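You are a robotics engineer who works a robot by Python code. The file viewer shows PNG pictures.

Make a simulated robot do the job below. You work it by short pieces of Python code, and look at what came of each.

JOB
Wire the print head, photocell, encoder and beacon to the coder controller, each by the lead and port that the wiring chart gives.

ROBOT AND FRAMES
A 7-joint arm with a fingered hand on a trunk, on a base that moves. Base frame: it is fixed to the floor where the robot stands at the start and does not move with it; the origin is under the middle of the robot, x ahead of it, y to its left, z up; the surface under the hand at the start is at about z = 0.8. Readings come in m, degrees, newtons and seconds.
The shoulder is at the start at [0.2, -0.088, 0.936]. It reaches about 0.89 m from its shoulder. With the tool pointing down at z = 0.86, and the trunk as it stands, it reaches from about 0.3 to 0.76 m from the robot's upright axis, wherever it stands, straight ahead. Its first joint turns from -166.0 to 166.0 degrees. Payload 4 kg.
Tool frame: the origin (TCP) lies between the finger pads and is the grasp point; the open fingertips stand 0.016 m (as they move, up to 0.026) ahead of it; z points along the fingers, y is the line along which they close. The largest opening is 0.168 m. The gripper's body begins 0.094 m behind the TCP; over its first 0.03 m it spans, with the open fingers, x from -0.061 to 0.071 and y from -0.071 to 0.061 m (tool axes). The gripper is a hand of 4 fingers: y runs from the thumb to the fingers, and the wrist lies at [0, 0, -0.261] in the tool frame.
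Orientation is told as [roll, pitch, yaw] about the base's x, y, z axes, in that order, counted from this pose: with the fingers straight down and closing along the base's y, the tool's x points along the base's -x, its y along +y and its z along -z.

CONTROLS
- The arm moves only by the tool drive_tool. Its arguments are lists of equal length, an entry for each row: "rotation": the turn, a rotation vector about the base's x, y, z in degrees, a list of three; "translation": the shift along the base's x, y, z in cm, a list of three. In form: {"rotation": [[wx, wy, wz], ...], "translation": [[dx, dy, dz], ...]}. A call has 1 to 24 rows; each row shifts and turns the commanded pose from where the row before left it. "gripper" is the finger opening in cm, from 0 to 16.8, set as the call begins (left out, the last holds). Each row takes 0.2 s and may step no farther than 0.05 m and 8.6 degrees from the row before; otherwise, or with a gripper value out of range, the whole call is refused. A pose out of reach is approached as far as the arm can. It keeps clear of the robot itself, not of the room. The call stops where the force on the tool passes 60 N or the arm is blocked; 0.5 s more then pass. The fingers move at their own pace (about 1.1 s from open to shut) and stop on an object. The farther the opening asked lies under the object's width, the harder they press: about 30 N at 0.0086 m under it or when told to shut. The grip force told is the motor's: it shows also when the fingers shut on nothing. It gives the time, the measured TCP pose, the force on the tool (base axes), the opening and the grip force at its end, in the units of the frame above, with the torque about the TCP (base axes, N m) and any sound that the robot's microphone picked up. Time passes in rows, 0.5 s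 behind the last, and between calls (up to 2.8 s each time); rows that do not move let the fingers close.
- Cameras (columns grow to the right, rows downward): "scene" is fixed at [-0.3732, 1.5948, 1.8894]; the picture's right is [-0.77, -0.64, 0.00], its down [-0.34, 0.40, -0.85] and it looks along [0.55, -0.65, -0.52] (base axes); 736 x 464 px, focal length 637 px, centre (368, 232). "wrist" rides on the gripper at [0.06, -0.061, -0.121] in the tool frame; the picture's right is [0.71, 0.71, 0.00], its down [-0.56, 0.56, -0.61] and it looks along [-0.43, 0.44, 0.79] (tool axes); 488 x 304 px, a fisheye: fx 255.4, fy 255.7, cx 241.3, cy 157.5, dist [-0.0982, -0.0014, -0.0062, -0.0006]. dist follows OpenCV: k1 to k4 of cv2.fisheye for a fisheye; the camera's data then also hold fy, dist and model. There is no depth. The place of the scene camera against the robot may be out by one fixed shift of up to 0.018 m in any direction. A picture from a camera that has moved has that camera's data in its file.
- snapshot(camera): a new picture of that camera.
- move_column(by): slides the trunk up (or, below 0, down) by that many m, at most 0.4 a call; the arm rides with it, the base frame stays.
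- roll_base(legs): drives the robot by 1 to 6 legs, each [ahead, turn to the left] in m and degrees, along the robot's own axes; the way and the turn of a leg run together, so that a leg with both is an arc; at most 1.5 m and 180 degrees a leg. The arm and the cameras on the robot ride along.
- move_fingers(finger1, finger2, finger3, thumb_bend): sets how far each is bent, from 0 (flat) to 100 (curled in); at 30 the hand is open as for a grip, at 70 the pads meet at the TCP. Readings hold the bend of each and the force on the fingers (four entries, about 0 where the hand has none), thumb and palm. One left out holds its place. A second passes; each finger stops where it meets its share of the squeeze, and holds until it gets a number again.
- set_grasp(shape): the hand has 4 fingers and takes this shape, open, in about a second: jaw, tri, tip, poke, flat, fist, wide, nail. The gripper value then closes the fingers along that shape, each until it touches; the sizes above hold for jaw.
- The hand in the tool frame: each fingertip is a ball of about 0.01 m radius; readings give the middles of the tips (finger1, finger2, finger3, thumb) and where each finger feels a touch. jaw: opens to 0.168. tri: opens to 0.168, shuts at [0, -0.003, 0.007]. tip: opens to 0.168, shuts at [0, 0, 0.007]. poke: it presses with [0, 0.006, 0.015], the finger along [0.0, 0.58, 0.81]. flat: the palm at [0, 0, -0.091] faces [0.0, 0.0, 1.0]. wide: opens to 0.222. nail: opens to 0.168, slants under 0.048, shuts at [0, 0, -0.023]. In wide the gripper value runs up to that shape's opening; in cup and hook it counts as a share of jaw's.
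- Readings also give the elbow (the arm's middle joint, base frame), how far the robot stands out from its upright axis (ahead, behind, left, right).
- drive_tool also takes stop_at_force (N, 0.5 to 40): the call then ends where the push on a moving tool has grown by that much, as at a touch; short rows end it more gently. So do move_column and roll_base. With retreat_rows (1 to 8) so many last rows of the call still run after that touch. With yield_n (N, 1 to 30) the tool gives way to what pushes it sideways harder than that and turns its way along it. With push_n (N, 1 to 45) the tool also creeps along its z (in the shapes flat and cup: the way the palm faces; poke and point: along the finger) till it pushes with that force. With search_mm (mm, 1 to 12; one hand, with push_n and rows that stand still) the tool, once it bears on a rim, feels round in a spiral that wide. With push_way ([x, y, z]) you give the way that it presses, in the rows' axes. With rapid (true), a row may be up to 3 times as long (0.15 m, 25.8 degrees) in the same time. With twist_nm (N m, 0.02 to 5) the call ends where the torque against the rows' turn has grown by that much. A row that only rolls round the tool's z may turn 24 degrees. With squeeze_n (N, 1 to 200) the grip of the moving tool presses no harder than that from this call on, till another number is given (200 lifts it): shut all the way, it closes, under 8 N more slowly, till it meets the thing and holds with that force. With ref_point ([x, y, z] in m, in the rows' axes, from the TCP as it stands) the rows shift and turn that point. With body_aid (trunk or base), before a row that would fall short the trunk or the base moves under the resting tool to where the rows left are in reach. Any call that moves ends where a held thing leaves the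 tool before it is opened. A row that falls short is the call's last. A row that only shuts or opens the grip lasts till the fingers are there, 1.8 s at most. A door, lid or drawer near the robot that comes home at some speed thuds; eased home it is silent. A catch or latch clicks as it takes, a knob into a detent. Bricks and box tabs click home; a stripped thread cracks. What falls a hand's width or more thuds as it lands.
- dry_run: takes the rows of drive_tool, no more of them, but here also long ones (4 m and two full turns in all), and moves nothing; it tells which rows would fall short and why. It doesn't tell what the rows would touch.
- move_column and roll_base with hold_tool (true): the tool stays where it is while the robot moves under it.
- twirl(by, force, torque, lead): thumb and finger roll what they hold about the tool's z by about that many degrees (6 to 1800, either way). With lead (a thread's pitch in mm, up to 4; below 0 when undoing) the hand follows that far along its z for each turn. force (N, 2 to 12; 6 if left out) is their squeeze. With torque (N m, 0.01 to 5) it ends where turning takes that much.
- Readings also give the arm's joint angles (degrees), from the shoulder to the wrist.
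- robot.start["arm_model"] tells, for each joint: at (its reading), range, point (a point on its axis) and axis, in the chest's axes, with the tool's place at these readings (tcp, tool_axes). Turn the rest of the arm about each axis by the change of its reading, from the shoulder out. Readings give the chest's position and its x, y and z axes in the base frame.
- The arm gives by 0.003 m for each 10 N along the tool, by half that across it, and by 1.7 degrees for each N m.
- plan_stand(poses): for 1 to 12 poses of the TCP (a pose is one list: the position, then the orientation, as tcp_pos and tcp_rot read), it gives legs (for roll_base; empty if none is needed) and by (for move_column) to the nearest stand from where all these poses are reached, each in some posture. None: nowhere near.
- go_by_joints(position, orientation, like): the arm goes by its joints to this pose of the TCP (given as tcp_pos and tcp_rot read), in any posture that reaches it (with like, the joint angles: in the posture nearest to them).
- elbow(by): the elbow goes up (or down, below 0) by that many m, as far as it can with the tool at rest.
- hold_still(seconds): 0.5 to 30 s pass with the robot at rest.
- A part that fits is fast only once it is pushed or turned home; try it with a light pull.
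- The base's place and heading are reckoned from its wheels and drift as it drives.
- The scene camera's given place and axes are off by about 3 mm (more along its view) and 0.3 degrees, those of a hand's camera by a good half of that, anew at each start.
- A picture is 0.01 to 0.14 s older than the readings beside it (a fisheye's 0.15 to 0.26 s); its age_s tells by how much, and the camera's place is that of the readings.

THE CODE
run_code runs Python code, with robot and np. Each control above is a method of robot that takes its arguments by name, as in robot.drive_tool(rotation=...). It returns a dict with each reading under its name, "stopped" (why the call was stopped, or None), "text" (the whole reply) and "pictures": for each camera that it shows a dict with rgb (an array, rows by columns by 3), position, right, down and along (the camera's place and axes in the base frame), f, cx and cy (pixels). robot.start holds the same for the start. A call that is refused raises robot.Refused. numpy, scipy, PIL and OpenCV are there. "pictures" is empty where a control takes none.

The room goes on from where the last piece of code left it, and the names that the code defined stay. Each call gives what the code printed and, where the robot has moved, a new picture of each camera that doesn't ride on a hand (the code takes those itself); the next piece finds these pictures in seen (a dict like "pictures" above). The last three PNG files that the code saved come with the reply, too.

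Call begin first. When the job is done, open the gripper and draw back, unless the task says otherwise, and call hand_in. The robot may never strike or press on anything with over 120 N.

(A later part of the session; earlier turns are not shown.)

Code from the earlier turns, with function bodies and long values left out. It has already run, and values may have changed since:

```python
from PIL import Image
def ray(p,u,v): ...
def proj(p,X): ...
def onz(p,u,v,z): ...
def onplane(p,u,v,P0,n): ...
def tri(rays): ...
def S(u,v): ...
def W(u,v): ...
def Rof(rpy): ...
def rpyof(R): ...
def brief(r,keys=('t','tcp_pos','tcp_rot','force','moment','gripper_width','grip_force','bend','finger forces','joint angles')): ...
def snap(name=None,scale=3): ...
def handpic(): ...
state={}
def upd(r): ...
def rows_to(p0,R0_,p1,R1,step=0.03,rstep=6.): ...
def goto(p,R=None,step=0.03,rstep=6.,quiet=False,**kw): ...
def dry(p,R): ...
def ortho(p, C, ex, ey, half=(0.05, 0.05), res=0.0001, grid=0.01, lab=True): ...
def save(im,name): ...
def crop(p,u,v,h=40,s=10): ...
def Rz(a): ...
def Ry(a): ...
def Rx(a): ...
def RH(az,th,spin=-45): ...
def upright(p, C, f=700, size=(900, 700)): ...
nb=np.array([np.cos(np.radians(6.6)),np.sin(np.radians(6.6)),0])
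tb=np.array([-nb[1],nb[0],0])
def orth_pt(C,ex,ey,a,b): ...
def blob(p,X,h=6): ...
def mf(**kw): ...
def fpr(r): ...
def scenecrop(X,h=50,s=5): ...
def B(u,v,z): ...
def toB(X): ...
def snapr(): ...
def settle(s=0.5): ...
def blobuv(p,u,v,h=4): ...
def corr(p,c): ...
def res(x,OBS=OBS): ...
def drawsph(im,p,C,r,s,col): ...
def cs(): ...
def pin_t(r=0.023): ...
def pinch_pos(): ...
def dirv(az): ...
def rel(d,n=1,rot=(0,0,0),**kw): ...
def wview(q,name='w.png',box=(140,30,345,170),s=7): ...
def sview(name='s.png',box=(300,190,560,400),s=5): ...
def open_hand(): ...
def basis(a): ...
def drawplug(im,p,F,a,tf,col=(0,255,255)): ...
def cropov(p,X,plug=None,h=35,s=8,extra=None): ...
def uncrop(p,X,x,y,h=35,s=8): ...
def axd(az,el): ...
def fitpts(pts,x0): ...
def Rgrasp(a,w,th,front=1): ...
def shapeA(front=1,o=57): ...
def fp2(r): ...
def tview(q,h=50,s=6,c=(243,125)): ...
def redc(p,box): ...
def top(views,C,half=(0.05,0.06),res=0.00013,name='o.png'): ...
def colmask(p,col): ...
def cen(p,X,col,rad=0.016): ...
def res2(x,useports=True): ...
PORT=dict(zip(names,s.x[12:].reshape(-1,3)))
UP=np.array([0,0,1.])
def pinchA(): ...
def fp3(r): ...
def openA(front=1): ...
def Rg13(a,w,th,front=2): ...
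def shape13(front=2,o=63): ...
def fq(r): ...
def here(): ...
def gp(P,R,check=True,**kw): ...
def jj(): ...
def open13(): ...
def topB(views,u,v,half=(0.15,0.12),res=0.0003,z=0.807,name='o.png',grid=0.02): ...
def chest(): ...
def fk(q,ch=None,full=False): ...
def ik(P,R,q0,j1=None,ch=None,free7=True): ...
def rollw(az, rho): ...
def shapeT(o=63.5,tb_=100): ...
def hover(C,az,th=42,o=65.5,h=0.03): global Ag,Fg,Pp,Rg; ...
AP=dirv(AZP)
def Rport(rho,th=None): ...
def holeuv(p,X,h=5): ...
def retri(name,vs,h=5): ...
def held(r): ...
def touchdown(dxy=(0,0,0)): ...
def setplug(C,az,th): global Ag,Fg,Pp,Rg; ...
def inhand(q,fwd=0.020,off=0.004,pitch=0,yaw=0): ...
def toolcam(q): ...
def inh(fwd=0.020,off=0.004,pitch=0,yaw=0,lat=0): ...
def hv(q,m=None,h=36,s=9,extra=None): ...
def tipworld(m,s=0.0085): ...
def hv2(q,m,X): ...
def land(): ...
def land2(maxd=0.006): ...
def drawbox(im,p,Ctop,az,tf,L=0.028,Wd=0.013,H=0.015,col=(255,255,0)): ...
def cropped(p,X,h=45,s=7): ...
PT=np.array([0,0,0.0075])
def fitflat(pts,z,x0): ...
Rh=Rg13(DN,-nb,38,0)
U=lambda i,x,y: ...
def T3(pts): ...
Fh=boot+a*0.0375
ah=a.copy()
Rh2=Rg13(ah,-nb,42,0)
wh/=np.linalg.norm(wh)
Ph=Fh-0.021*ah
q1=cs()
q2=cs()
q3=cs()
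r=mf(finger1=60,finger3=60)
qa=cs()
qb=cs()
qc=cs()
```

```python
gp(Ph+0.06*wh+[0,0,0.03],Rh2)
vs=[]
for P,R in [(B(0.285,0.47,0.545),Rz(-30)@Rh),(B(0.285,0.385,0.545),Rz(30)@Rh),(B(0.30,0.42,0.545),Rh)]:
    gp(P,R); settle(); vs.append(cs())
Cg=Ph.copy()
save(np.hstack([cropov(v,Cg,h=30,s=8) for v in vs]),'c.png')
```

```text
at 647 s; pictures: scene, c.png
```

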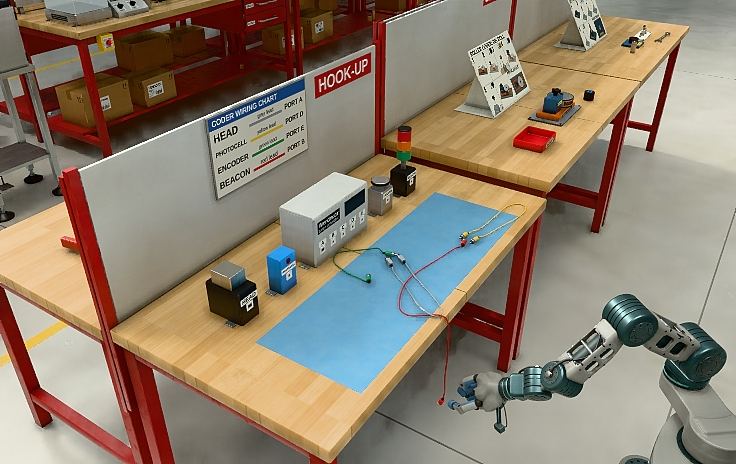

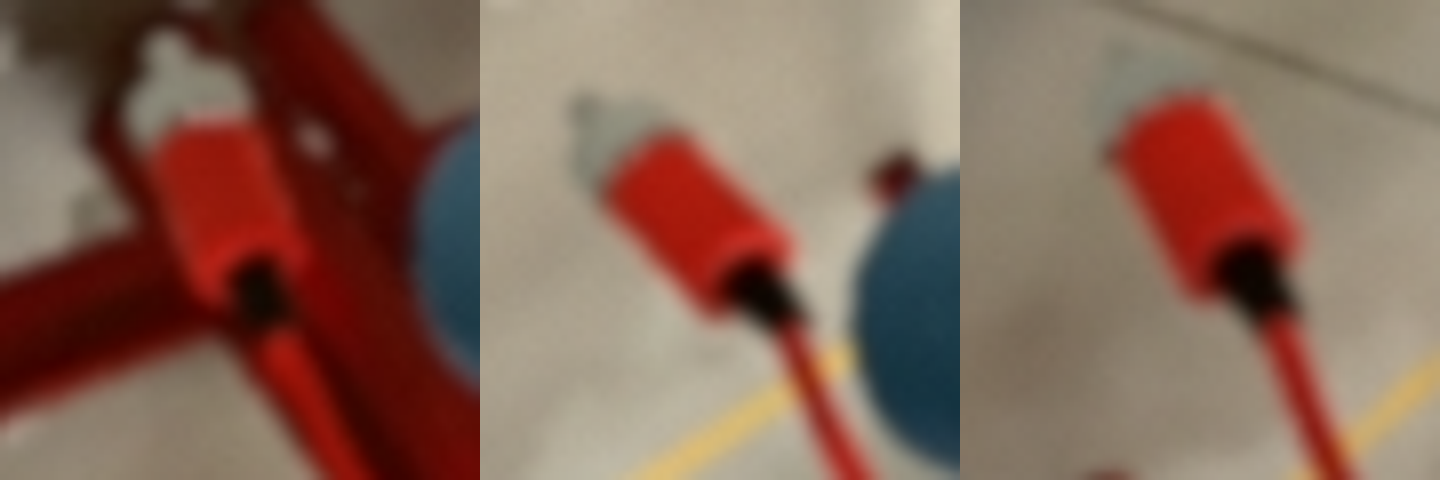

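```python
boot=T3([(275,332),(788,322),(1277,315)])
rear=T3([(248,272),(745,275),(1243,255)])
tip=T3([(160,38),(583,102),(1115,42)])
a=(tip-boot);print(np.linalg.norm(a)); a/=np.linalg.norm(a); print(toB(a),np.degrees(np.arccos(-a[2])))
Fh2=rear+a*0.0285
print('move of pinch point', np.round([((Fh2-0.021*a)-Ph)@x for x in (ah,wh,tb)],4))
save(np.vstack([np.hstack([cropov(v,Cg,(Fh2,a),h=30,s=8) for v in vs]),np.hstack([cropov(q,Ph,(Fh2,a),h=40,s=6,extra=[Ph]) for q in (qa,qb,qc)])]),'c.png')
```

```text
[0.3436 0.4175 0.5113] [1.  0.9 1.5]
[0.3459 0.4175 0.5029] [1.2 1.1 1.7]
[0.3575 0.417  0.4674] [1.3 1.3 1.1]
0.045960549635144295
[ 0.301  -0.0123 -0.9535] 17.534807672786815
move of pinch point [ 0.0033 -0.0004  0.001 ]
at 647 s; pictures: c.png
```

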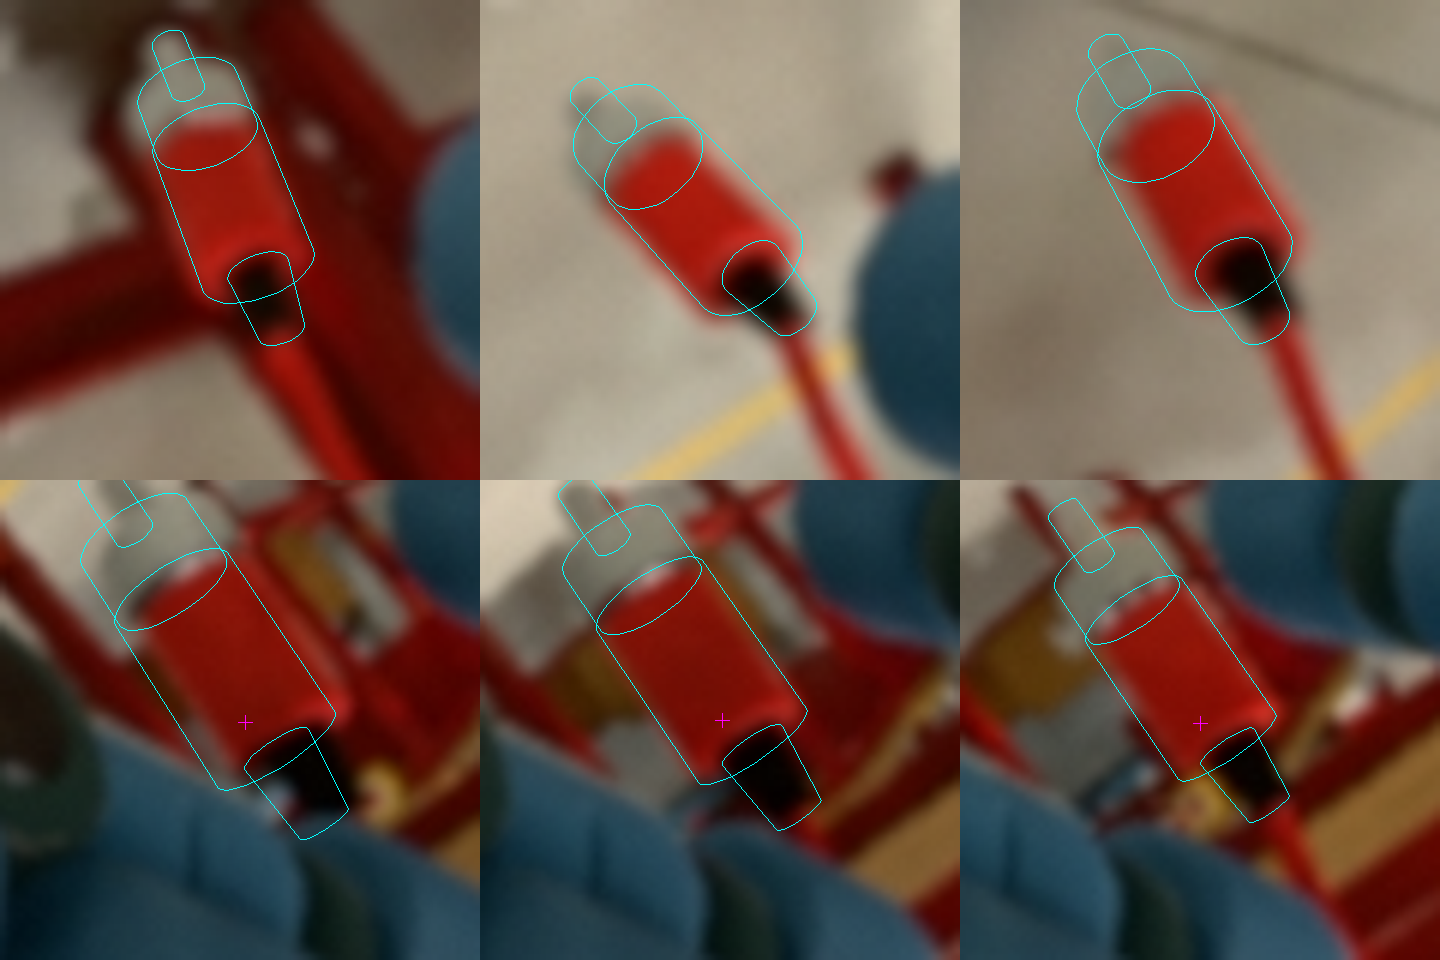

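```python
ah=a.copy(); Fh=Fh2.copy(); Ph=Fh-0.020*ah; wh=-nb-ah*(ah@-nb); wh/=np.linalg.norm(wh)
Rh2=Rg13(ah,-nb,36,0); Pq=Ph+Rh2[:,2]*0.001   # tips read z~6.5 mm
gp(Pq+0.05*wh,Rh2); mf(finger1=63,finger3=63)
qs=[]
for d in (0.012,0.005,0.0):
    gp(Pq+d*wh,Rh2,step=0.004); settle(2.0); qs.append(cs()); print(np.round([(here()-Pq)@x for x in (ah,wh,tb)],4))
save(np.hstack([cropov(q,Ph+0.004*ah,(Fh,ah),h=35,s=7,extra=[Ph]) for q in qs]),'c.png')
```

```text
[ 0.0004  0.0108 -0.0015]
[ 0.0001  0.0058 -0.0003]
[ 0.0002 -0.0009  0.0011]
at 660 s; pictures: scene, c.png
```

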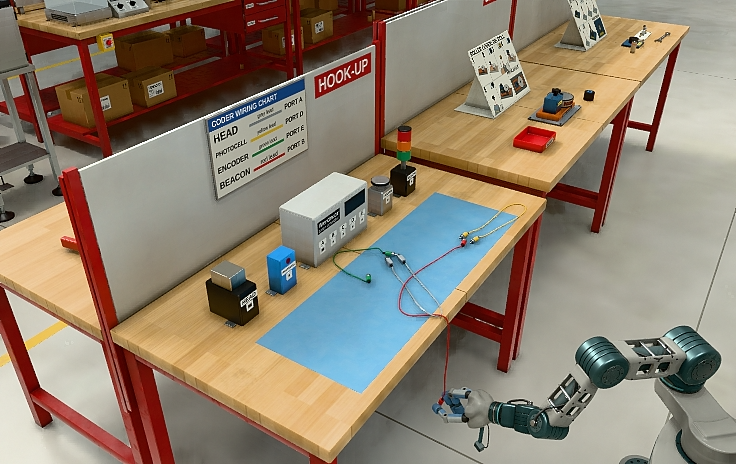

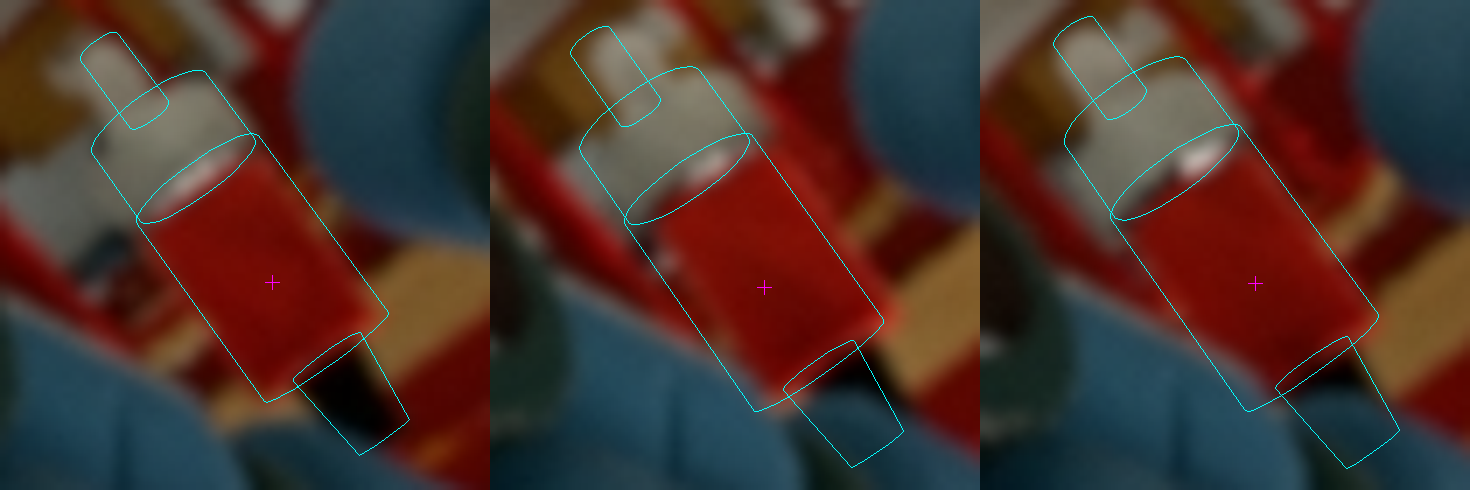

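```python
r=mf(finger1=65.5,finger3=65.5); settle(1.0); q1=cs()
r=mf(finger1=68.5,finger3=68.5); fq(r)
for i in range(3): r=settle(); fq(r)
q2=cs()
def inh2(th,fwd=0.020,off=0.0,pitch=0,yaw=0,lat=0,P0=np.array([0,0,0.0065])):
    t=np.radians(th); a=np.array([0,-np.cos(t),np.sin(t)]); w=np.array([0,-np.sin(t),-np.cos(t)]); l=np.cross(w,a)
    a2=a+np.tan(np.radians(pitch))*w+np.tan(np.radians(yaw))*l; a2/=np.linalg.norm(a2)
    return P0-off*w+lat*l+fwd*a2,a2
save(np.hstack([hv(q,inh2(36),h=40,s=9) for q in (q1,q2)]),'c.png')
```

```text
t=663.2 f1=(13.6,8.5) f3=(-14.4,7.1) F=4.9,5.0 oth=0.0,0.0 grip=5.2 ext=[0.4, -0.4, 0.5] touch=[0.0064, 0.0004, 0.0074],[-0.007, -0.0001, 0.0074] 
t=663.7 f1=(13.6,8.5) f3=(-14.4,7.1) F=5.2,5.3 oth=0.0,0.1 grip=4.8 ext=[0.5, -0.1, 0.5] touch=[0.007, 0.0003, 0.0072],[-0.0066, -0.0009, 0.0068] 
t=664.2 f1=(13.6,8.5) f3=(-14.4,7.1) F=5.1,5.3 oth=0.0,0.0 grip=4.9 ext=[-0.4, 0.5, 0.7] touch=[0.0074, 0.0004, 0.0065],[-0.0069, 0.0003, 0.0072] 
t=664.7 f1=(13.6,8.5) f3=(-14.4,7.1) F=5.3,5.2 oth=0.0,0.1 grip=5.5 ext=[-0.1, -0.4, 0.4] touch=[0.0067, -0.0003, 0.0065],[-0.006, 0.0003, 0.0073]
at 665 s; pictures: scene, c.png
```

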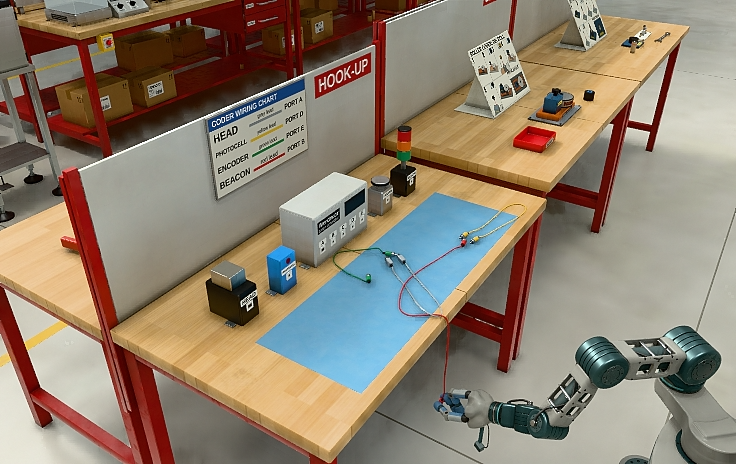

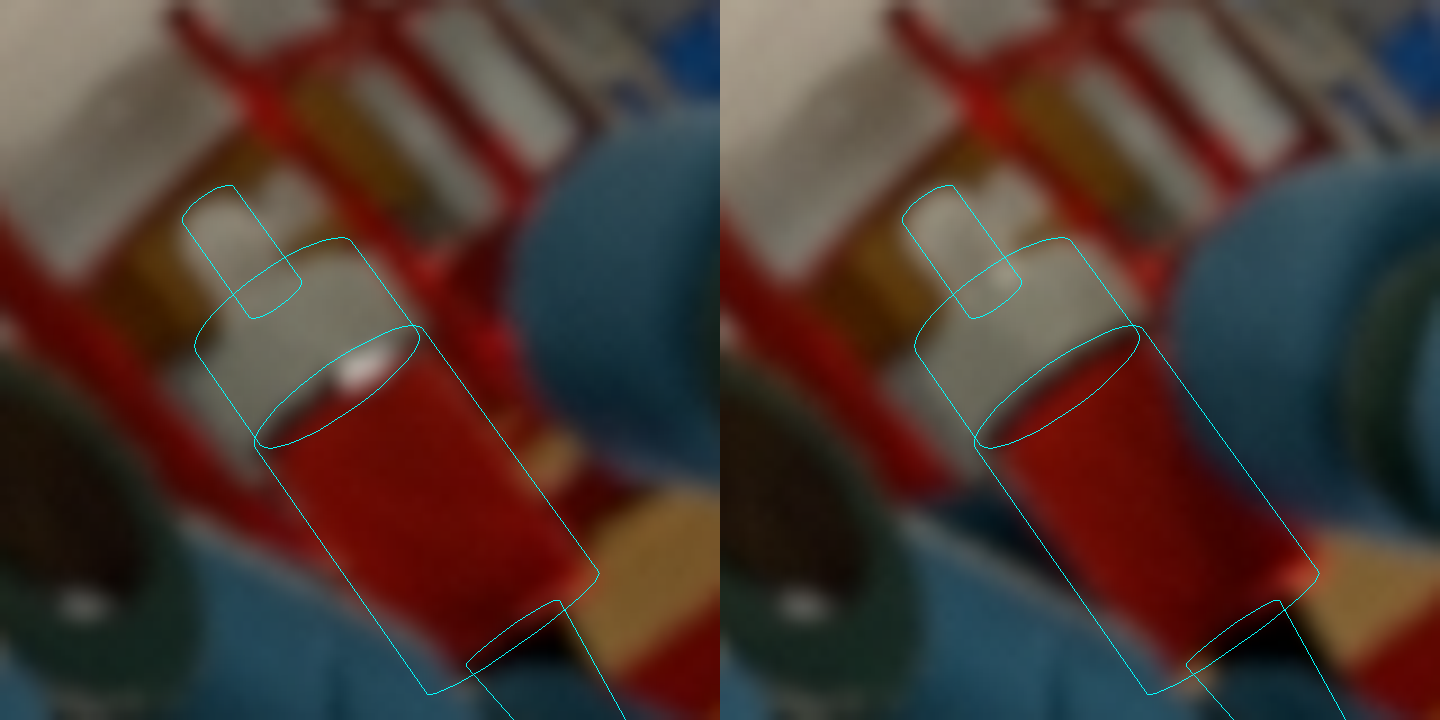

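```python
def Rphi(phi,th=36):
    f=np.radians(phi); return Rg13(-np.sin(f)*nb-np.cos(f)*UP,-np.cos(f)*nb+np.sin(f)*UP,th,0)
def chk(r):
    fq(r)
    if not held(r): raise RuntimeError('grip lost')
chk(gp(B(0.27,0.416,0.55),Rphi(12),step=0.02,rstep=5))
chk(gp(B(0.20,0.416,0.62),Rphi(40),step=0.02,rstep=5))
chk(upd(robot.move_column(by=0.16))); jj()
chk(gp(B(0.17,0.416,0.79),Rphi(54),step=0.02,rstep=5))
chk(upd(robot.move_column(by=0.15))); jj()
q=cs(); save(np.hstack([hv(x,inh2(36),h=40,s=9) for x in (q2,q)]),'c.png')
```

```text
t=666.4 f1=(13.6,8.5) f3=(-14.4,7.1) F=5.2,5.2 oth=0.0,0.1 grip=5.2 ext=[-0.2, -0.4, 0.6] touch=[0.0069, 0.0003, 0.0071],[-0.0068, -0.0005, 0.0069] 
t=668.2 f1=(13.6,8.5) f3=(-14.4,7.1) F=5.1,5.1 oth=0.0,0.1 grip=5.1 ext=[-0.2, -0.6, -0.7] touch=[0.0072, 0.0002, 0.0068],[-0.0076, -0.0003, 0.0072] 
t=670.8 f1=(13.6,8.5) f3=(-14.4,7.1) F=5.2,5.3 oth=0.0,0.0 grip=4.8 ext=[0.2, -0.8, -0.3] touch=[0.0071, 0.0007, 0.0063],[-0.0062, 0.0003, 0.0073] 
J [43.5, -83.2, 26.5, 90.3, 14.4, 51.7, 27.5] elbow [-0.1131, 0.2498, 1.1353] pinchB [0.1998 0.4167 0.78  ]
t=671.9 f1=(13.6,8.5) f3=(-14.4,7.1) F=5.1,5.2 oth=0.0,0.0 grip=5.4 ext=[0.3, -0.7, -0.7] touch=[0.0075, -0.0003, 0.0067],[-0.0073, 0.0005, 0.0076] 
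t=674.1 f1=(13.6,8.5) f3=(-14.4,7.1) F=5.1,5.3 oth=0.0,0.1 grip=4.8 ext=[-1.3, 0.3, -0.2] touch=[0.0066, -0.0001, 0.0071],[-0.0073, 0.0006, 0.0072] 
J [40.6, -75.0, 29.0, 82.2, 0.8, 68.8, 33.7] elbow [-0.0906, 0.2498, 1.2811] pinchB [0.1708 0.4163 0.9407]
at 674 s; pictures: scene, c.png
```

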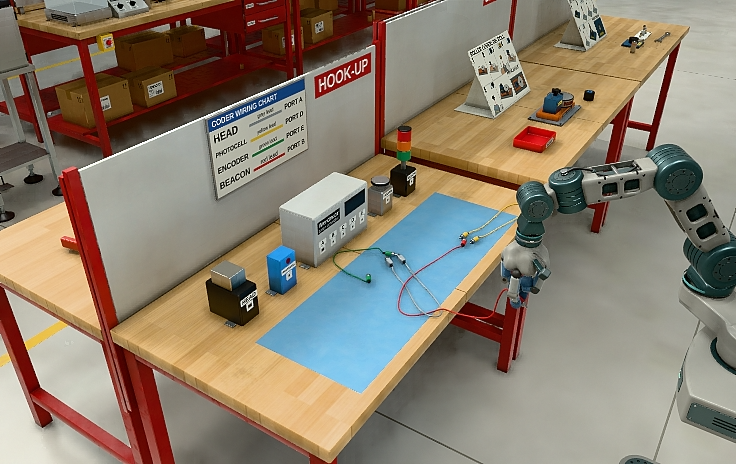

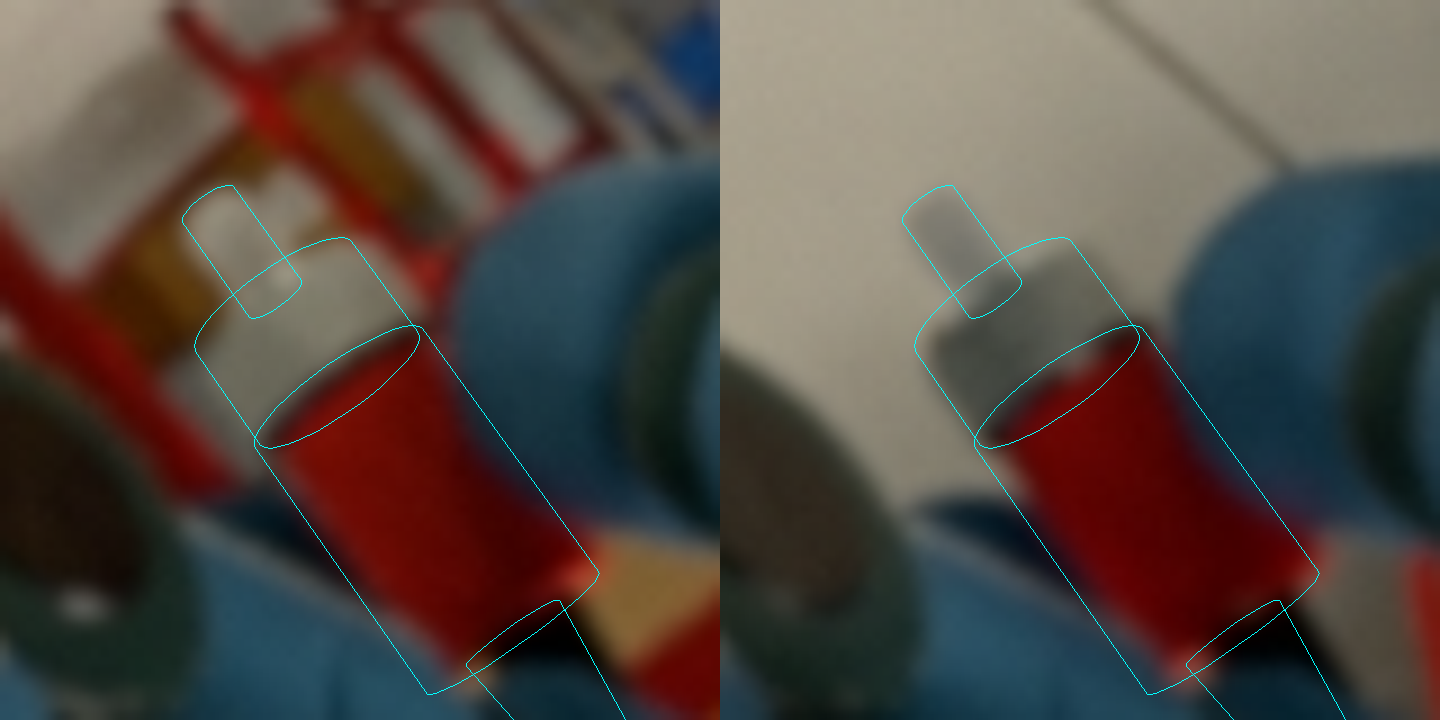

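```python
R=state['R']
chk(gp(B(0.19,0.41,0.94),Rz(-45)@R,rstep=8)); chk(gp(B(0.20,0.40,0.94),Rz(-90)@R,rstep=8)); jj()
RB=Rport(28,36)
chk(gp(B(0.19,0.38,0.93),RB,rstep=8)); jj()
r=upd(robot.roll_base(legs=[[0.44,0]])); chk(r); print(r['robot x, y, heading']); jj()
q=cs(); save(np.hstack([hv(x,inh2(36),h=40,s=9) for x in (q2,q)]),'c.png')
save(np.array(Image.fromarray(q['rgb']).resize((976,608),Image.LANCZOS)),'w.png')
ps=sview('s.png',(250,170,560,400),4)
```

```text
t=675.9 f1=(13.6,8.5) f3=(-14.4,7.1) F=5.1,5.2 oth=0.1,0.0 grip=5.1 ext=[-0.3, 0.4, 0.0] touch=[0.0068, 0.0003, 0.007],[-0.0073, 0.0003, 0.0071] 
t=677.5 f1=(13.6,8.5) f3=(-14.4,7.1) F=5.2,5.2 oth=0.0,0.0 grip=5.4 ext=[-0.1, 0.5, -0.5] touch=[0.0066, -0.0003, 0.0066],[-0.0072, -0.0011, 0.007] 
J [33.4, -62.8, 28.9, 82.6, 0.7, 68.8, 119.0] elbow [-0.0744, 0.2586, 1.2803] pinchB [0.2014 0.4003 0.9398]
t=680.3 f1=(13.6,8.5) f3=(-14.4,7.1) F=5.0,5.1 oth=0.0,0.0 grip=4.9 ext=[0.5, -0.4, -0.2] touch=[0.0068, 0.0001, 0.0063],[-0.0066, -0.0005, 0.0071] 
J [73.0, -131.5, 53.5, 62.4, 66.8, 40.4, 172.6] elbow [-0.182, 0.2995, 1.1952] pinchB [0.1902 0.3803 0.9301]
t=682.8 f1=(13.6,8.5) f3=(-14.4,7.1) F=4.9,5.2 oth=0.0,0.0 grip=4.6 ext=[-0.2, 0.7, -0.2] touch=[0.0076, 0.0005, 0.0071],[-0.0074, -0.0005, 0.0073] 
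[0.0265, 0.2838, 6.6]
J [73.5, -131.9, 53.4, 62.6, 66.4, 39.9, 173.1] elbow [0.2496, 0.3491, 1.1957] pinchB [0.6311 0.3788 0.9288]
at 683 s; pictures: scene, c.png, w.png, s.png
```

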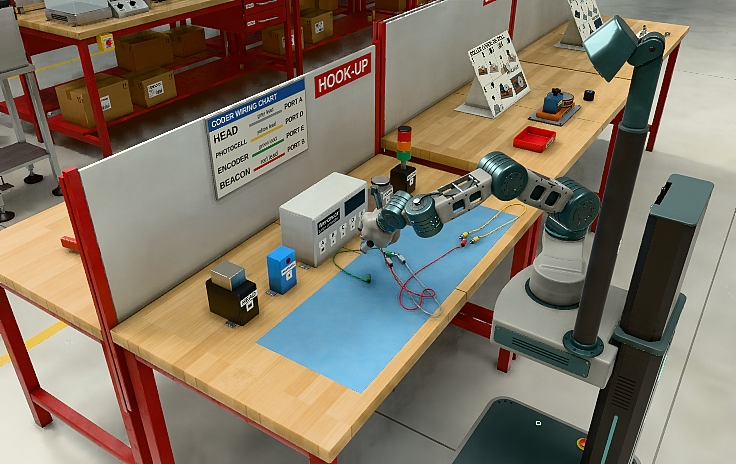

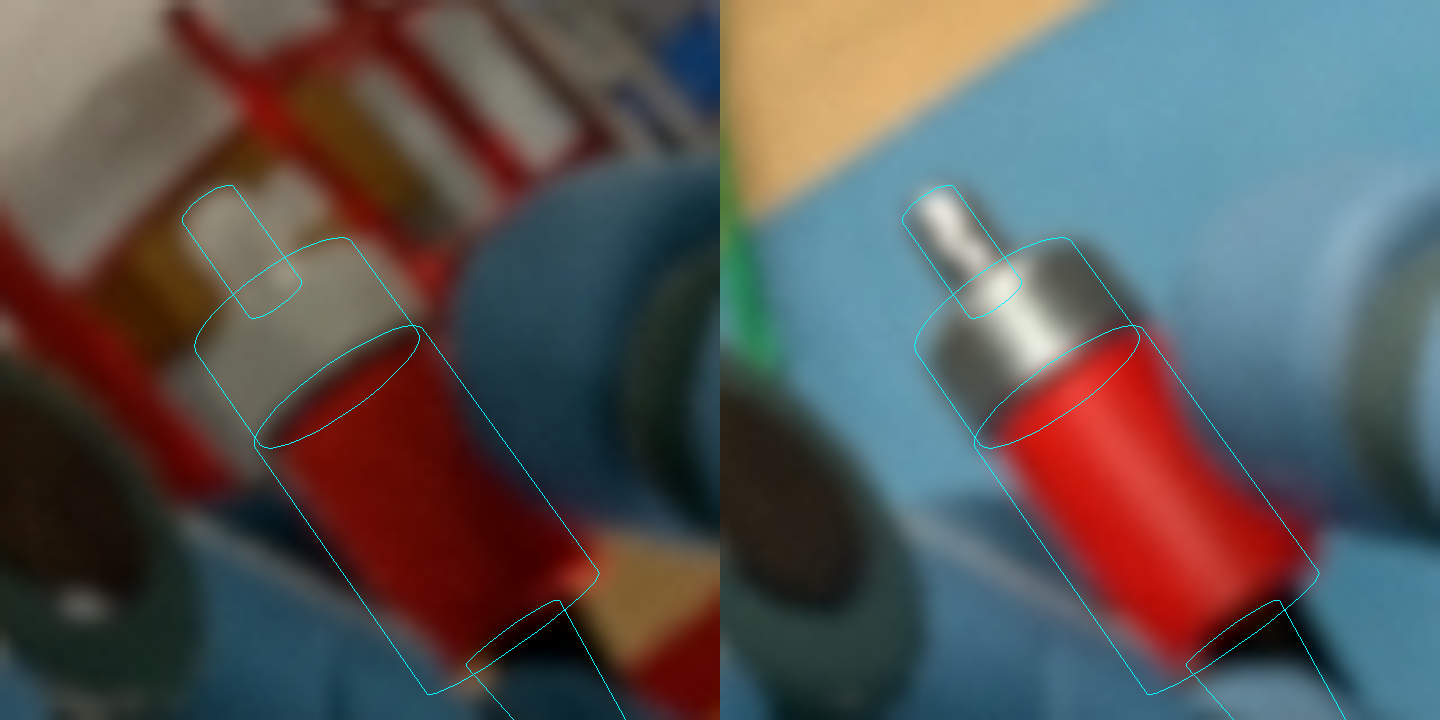

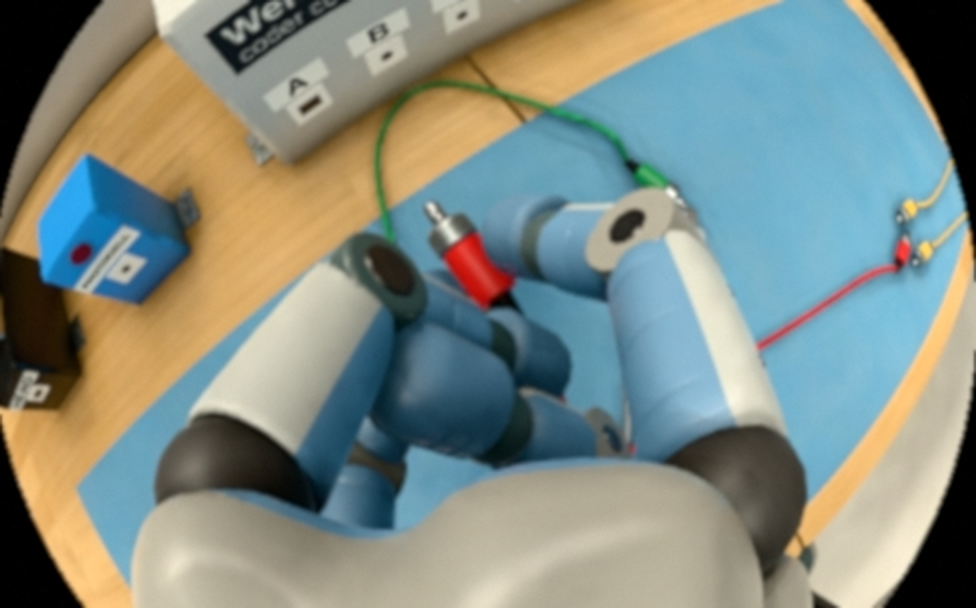

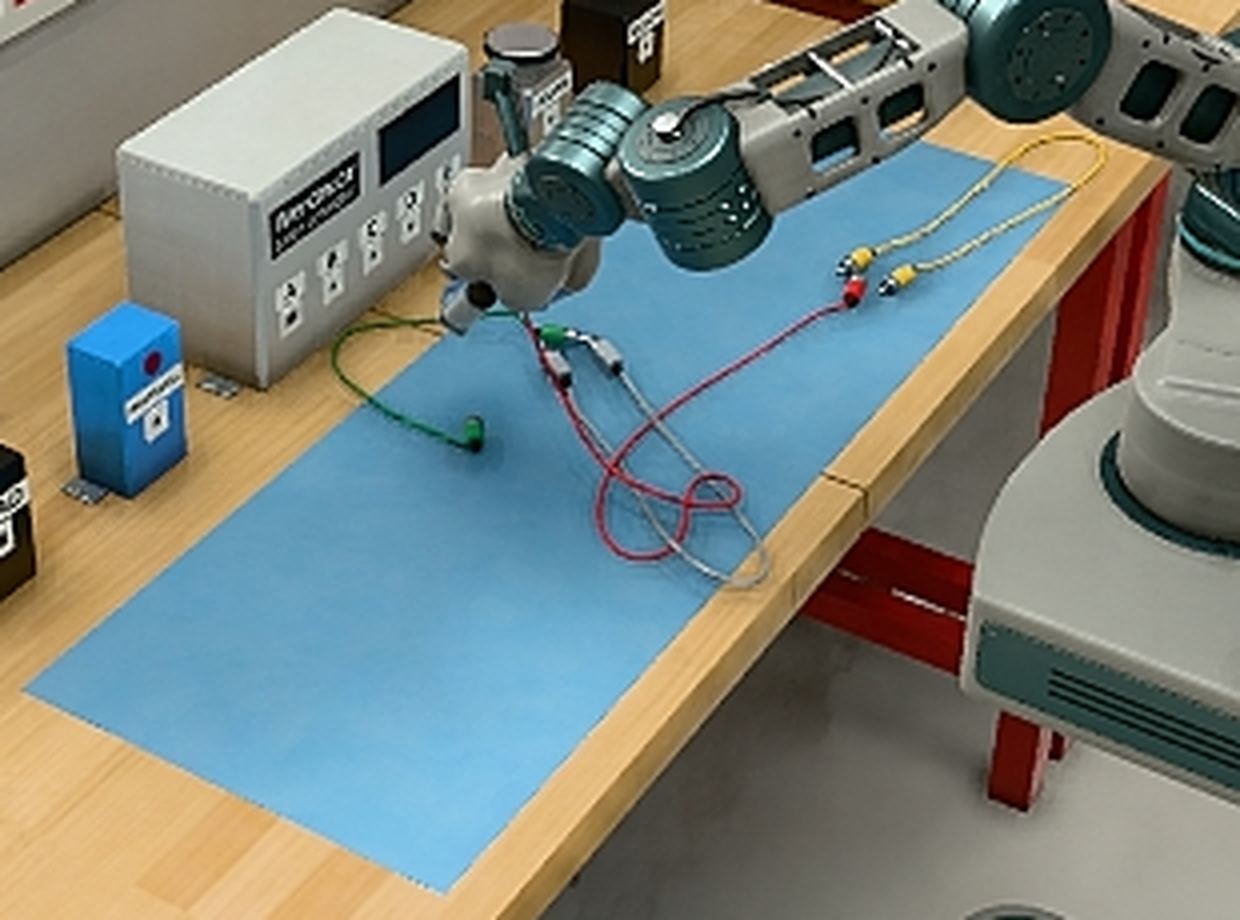

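```python
PB=PORT['B']; va=[]
for d,dv,dz in [(0.085,0.035,0.02),(0.075,-0.035,0.0),(0.055,0.0,0.0)]:
    chk(gp(PB-d*AP+dv*tb+[0,0,dz],RB,step=0.02)); va.append(cs()); jj()
save(np.hstack([cropov(v,PB,h=30,s=8,extra=[PB]) for v in va]),'c.png')
save(np.array(Image.fromarray(va[-1]['rgb']).resize((976,608),Image.LANCZOS)),'w.png')
```

```text
t=684.2 f1=(13.6,8.5) f3=(-14.4,7.1) F=5.0,5.0 oth=0.1,0.0 grip=5.1 ext=[-0.1, 0.6, -0.2] touch=[0.0072, 0.0, 0.0067],[-0.0073, -0.0002, 0.0068] 
J [66.5, -119.8, 63.6, 53.6, 61.8, 37.3, 173.1] elbow [0.2988, 0.364, 1.1407] pinchB [0.6912 0.376  0.8708]
t=685.4 f1=(13.6,8.5) f3=(-14.4,7.1) F=5.0,5.1 oth=0.1,0.0 grip=5.4 ext=[-0.3, 0.3, -0.7] touch=[0.0073, 0.0002, 0.0072],[-0.0068, -0.001, 0.0063] 
J [81.1, -124.3, 63.5, 57.0, 52.7, 32.1, 173.1] elbow [0.2952, 0.3191, 1.1426] pinchB [0.7023 0.3061 0.851 ]
t=686.5 f1=(13.6,8.5) f3=(-14.4,7.1) F=5.0,5.1 oth=0.0,0.0 grip=5.2 ext=[0.4, -0.7, 0.6] touch=[0.0069, -0.0006, 0.0067],[-0.0072, -0.0002, 0.007] 
J [68.6, -115.8, 66.6, 51.5, 57.0, 34.7, 172.1] elbow [0.3159, 0.3503, 1.1278] pinchB [0.7225 0.3424 0.8489]
at 687 s; pictures: scene, c.png, w.png
```

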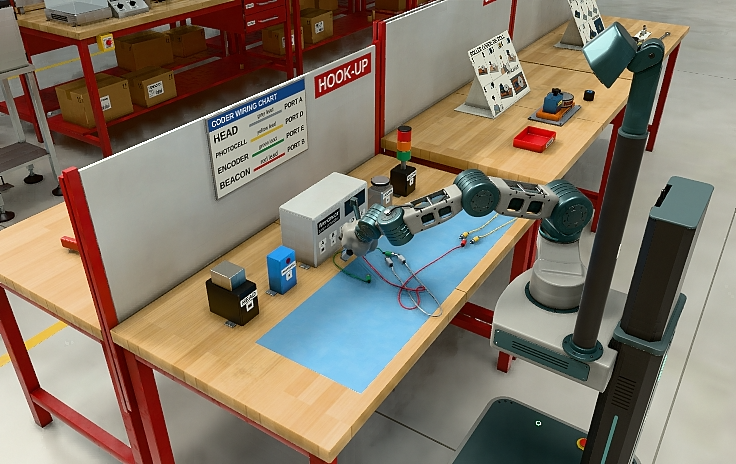

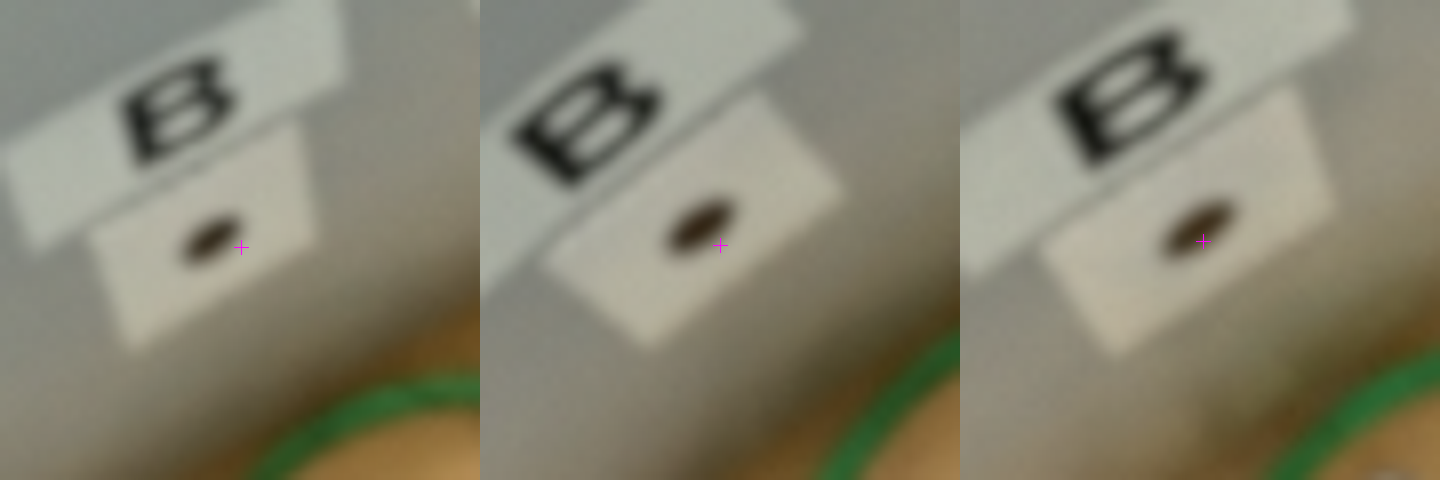

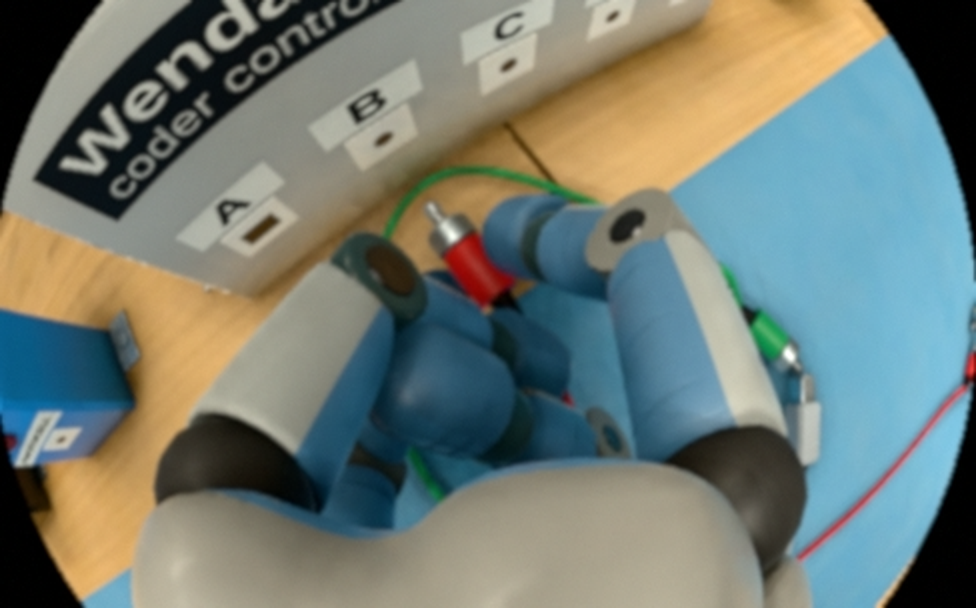

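```python
XB=retri('B',va,h=6)
RB=Rport(34,36)
m=inh2(36,fwd=0.0205,lat=-0.0004)
Tt=m[0]+0.0085*m[1]; print(Tt)
def gt(X,R,T=None,**kw):  # put tool-frame point T at X
    T=Tt if T is None else T
    return gp(np.array(X)-R@(T-PT),R,**kw)
XB0=PB+0.001*AP+0.0005*tb
chk(gt(XB0-0.012*AP,RB,step=0.006)); chk(gt(XB0-0.006*AP,RB,step=0.002)); r=settle(); fq(r); q=cs(); jj()
print('tip-hole',toB(state['p']+state['R']@Tt-XB0)*1000)
def look(q,m,X=None,h=30,s=12):
    c=toolcam(q); T=m[0]+0.0085*m[1]
    ex=[T+0.006*m[1]] if X is None else [q['tR'].T@(X-q['tp'])]
    return cropov(c,T,m,h=h,s=s,extra=ex)
save(np.hstack([look(q,m,XB0),cropov(toolcam(q),Tt,None,h=30,s=12)]),'c.png')
```

```text
B new [0.7806 0.343  0.8484] shift [ 3.1536  0.7289 -1.1952] [1.  0.7 1.5]
[ 0.0004 -0.0235  0.0235]
t=687.7 f1=(13.6,8.5) f3=(-14.4,7.1) F=5.0,5.1 oth=0.1,0.0 grip=5.1 ext=[-0.4, 0.3, -0.4] touch=[0.0068, 0.0002, 0.0066],[-0.0064, 0.0003, 0.0072] 
t=688.6 f1=(13.6,8.5) f3=(-14.4,7.1) F=4.9,5.2 oth=0.0,0.0 grip=5.2 ext=[0.0, 0.6, -0.1] touch=[0.0072, 0.0002, 0.0065],[-0.0067, 0.0001, 0.0071] 
t=689.1 f1=(13.6,8.5) f3=(-14.4,7.1) F=5.0,5.1 oth=0.1,0.1 grip=5.6 ext=[-0.2, -0.5, 0.3] touch=[0.0066, 0.0001, 0.0068],[-0.0075, -0.001, 0.0068] 
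J [57.5, -106.1, 69.3, 49.7, 63.1, 33.9, 166.8] elbow [0.3396, 0.3739, 1.1187] pinchB [0.7442 0.3412 0.8486]
tip-hole [-5.8133 -1.2521 -0.1491]
at 689 s; pictures: scene, c.png
```

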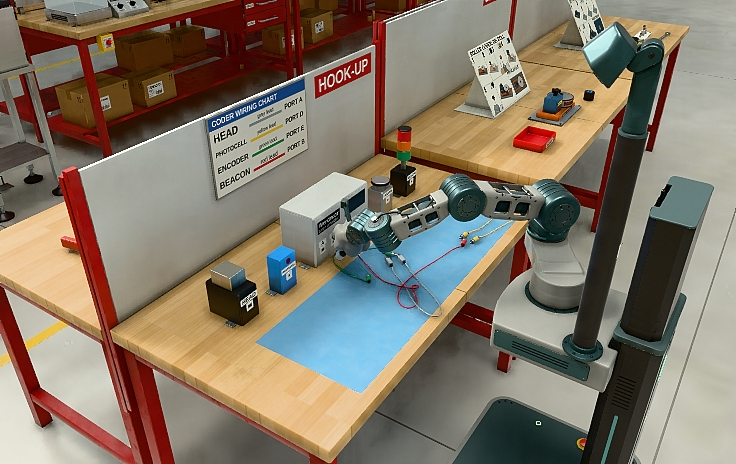

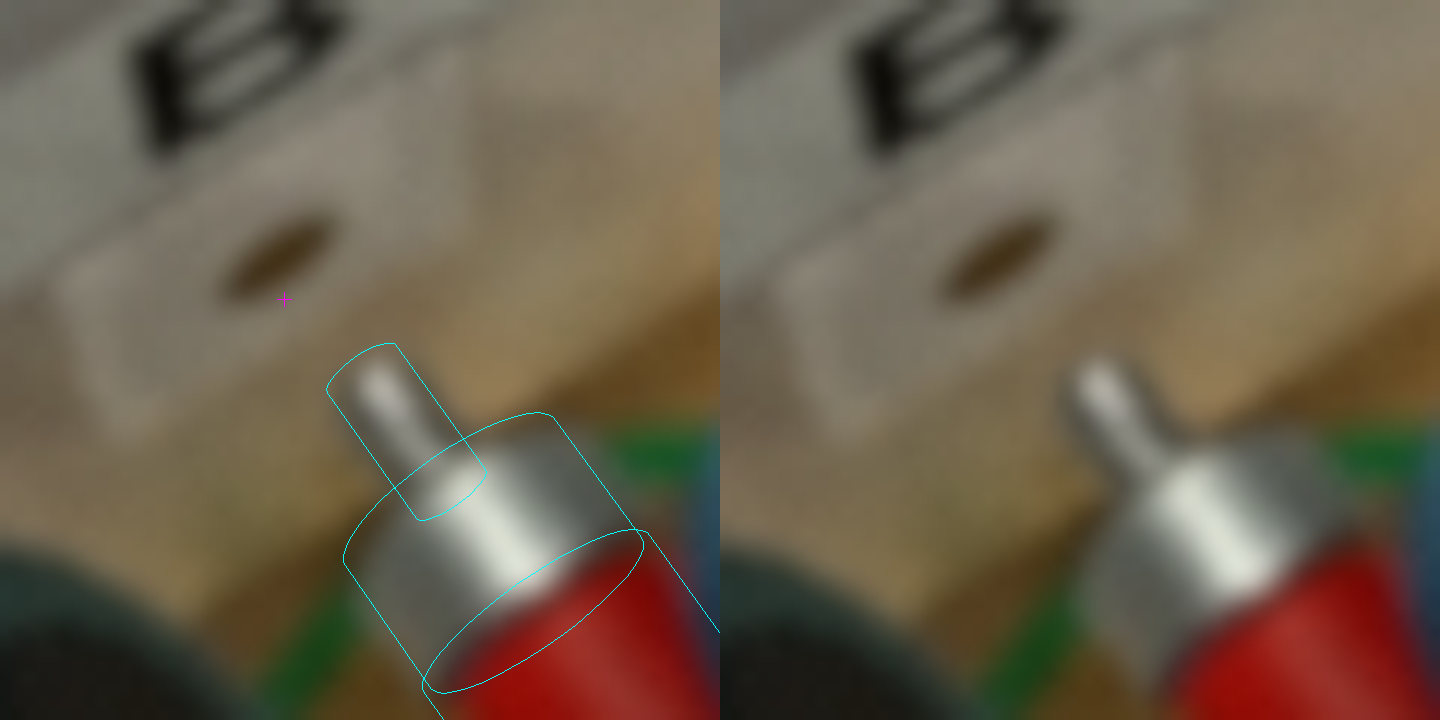

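```python
rel(-0.0005*state['R'][:,0]+0.002*AP,n=1)
p0=state['p'].copy()
r=rel(0.010*AP,n=16,stop_at_force=1.6); fq(r); print('adv',toB(state['p']-p0)*1000, r['text'].split('\n')[-1] if 'sound' in r['text'] else '')
r=settle(); fq(r); print(r['mean force']); q=cs()
print('tip-hole',toB(state['p']+state['R']@Tt-XB)*1000)
save(np.hstack([look(q,m,XB),cropov(toolcam(q),Tt,None,h=30,s=12)]),'c.png')
```

```text
t=692.9 f1=(14.9,6.8) f3=(-14.4,7.1) F=5.3,4.9 oth=0.1,0.1 grip=4.6 ext=[-0.9, 0.1, 0.5] touch=[0.007, -0.0014, 0.0074],[-0.0064, -0.0004, 0.0064] stopped in row 14: the force on the tool changed by as much as was asked; the commanded pose now lies on the row's line, as far along as the tool got
adv [ 7.1753 -0.6289 -0.2   ] 
t=693.4 f1=(14.9,6.8) f3=(-14.4,7.1) F=5.3,4.9 oth=0.0,0.0 grip=5.3 ext=[-0.2, -0.1, 0.8] touch=[0.0069, -0.0007, 0.0077],[-0.0069, 0.0002, 0.0072] 
[-0.78, -0.73, 0.13]
tip-hole [ 0.6337 -0.354   1.7887]
at 693 s; pictures: scene, c.png
```

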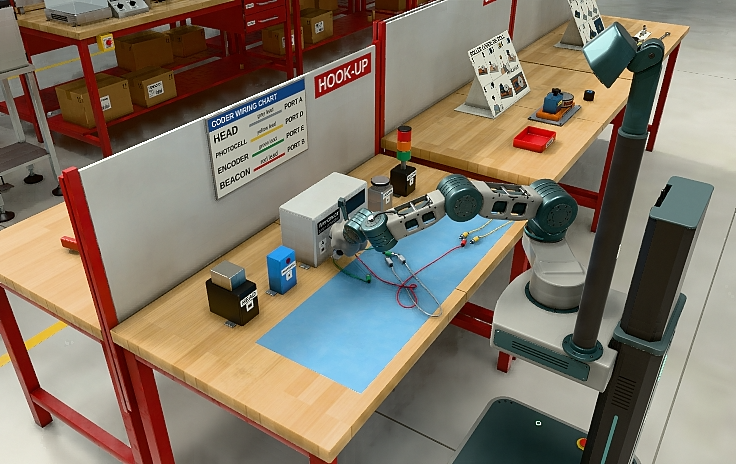

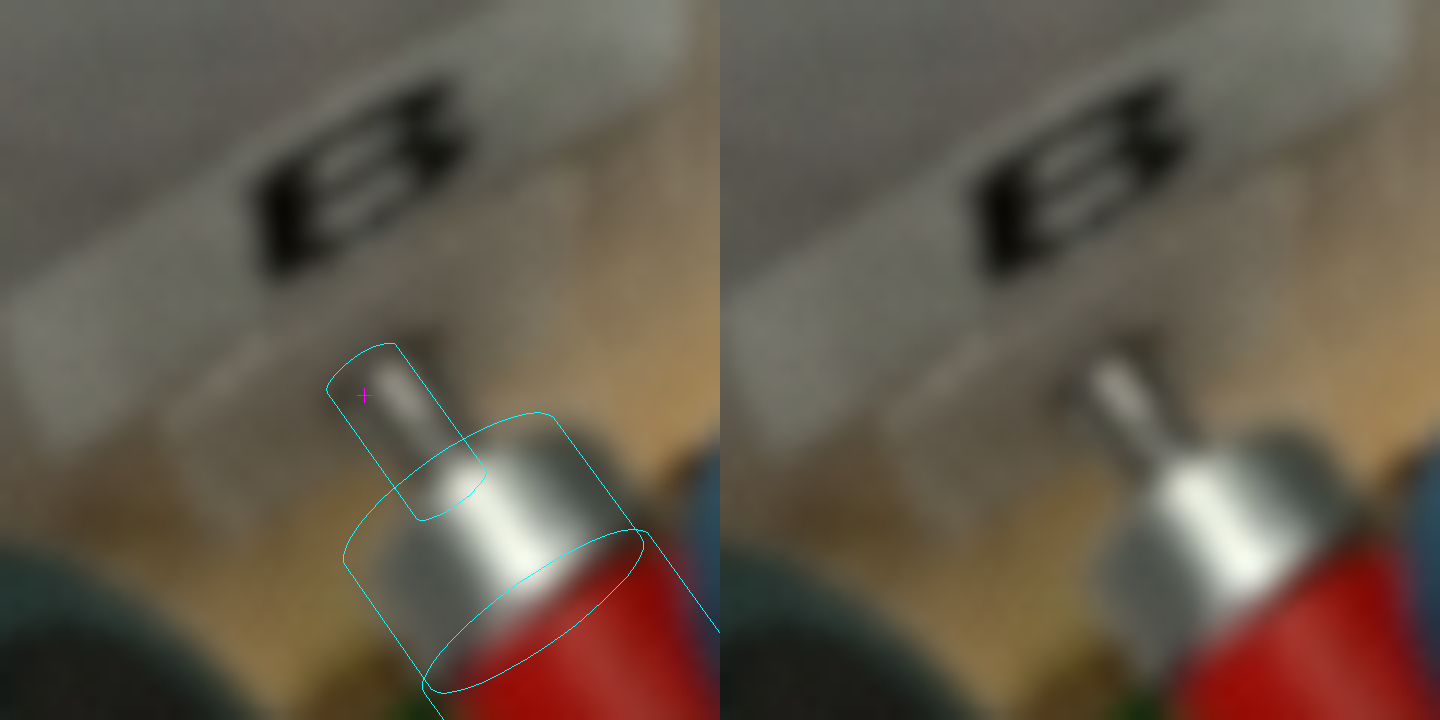

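```python
def ax(f): f=np.array(f); return np.round([f@AP,f@np.cross(UP,AP),f[2]],2)
def push(d,n,F,tag=''):
    p0=state['p'].copy(); r=rel(d*AP,n=n,stop_at_force=F)
    snd=[l for l in r['text'].split('\n') if 'sound' in l.lower() or 'heard' in l.lower() or 'click' in l.lower()]
    st=r['stopped']; r2=settle()
    snd+=[l for l in r2['text'].split('\n') if 'sound' in l.lower() or 'heard' in l.lower() or 'click' in l.lower()]
    print(tag,'adv',ax((state['p']-p0)*1000),'F',ax(r2['mean force']),'fing',r2['finger forces'],'STOP' if st else '',st[:18] if st else '',snd); return r2
r=push(0.004,10,3.5); fq(r); q=cs()
print('tip-hole',ax((state['p']+state['R']@Tt-XB)*1000))
save(np.hstack([look(q,m,XB),cropov(toolcam(q),Tt,None,h=30,s=12)]),'c.png')
```

```text
adv [ 2.95  0.23 -0.5 ] F [-1.15  0.08 -0.44] fing [5.3, 0.0, 5.4, 0.0, 0.0, 0.0] STOP stopped in row 9:  []
t=696.2 f1=(14.9,6.8) f3=(-13.4,6.0) F=5.3,5.4 oth=0.0,0.0 grip=5.2 ext=[-0.4, -0.6, 1.0] touch=[0.0065, -0.0003, 0.0066],[-0.0073, -0.0001, 0.0067] 
tip-hole [ 3.56 -0.19  1.19]
at 696 s; pictures: scene, c.png
```

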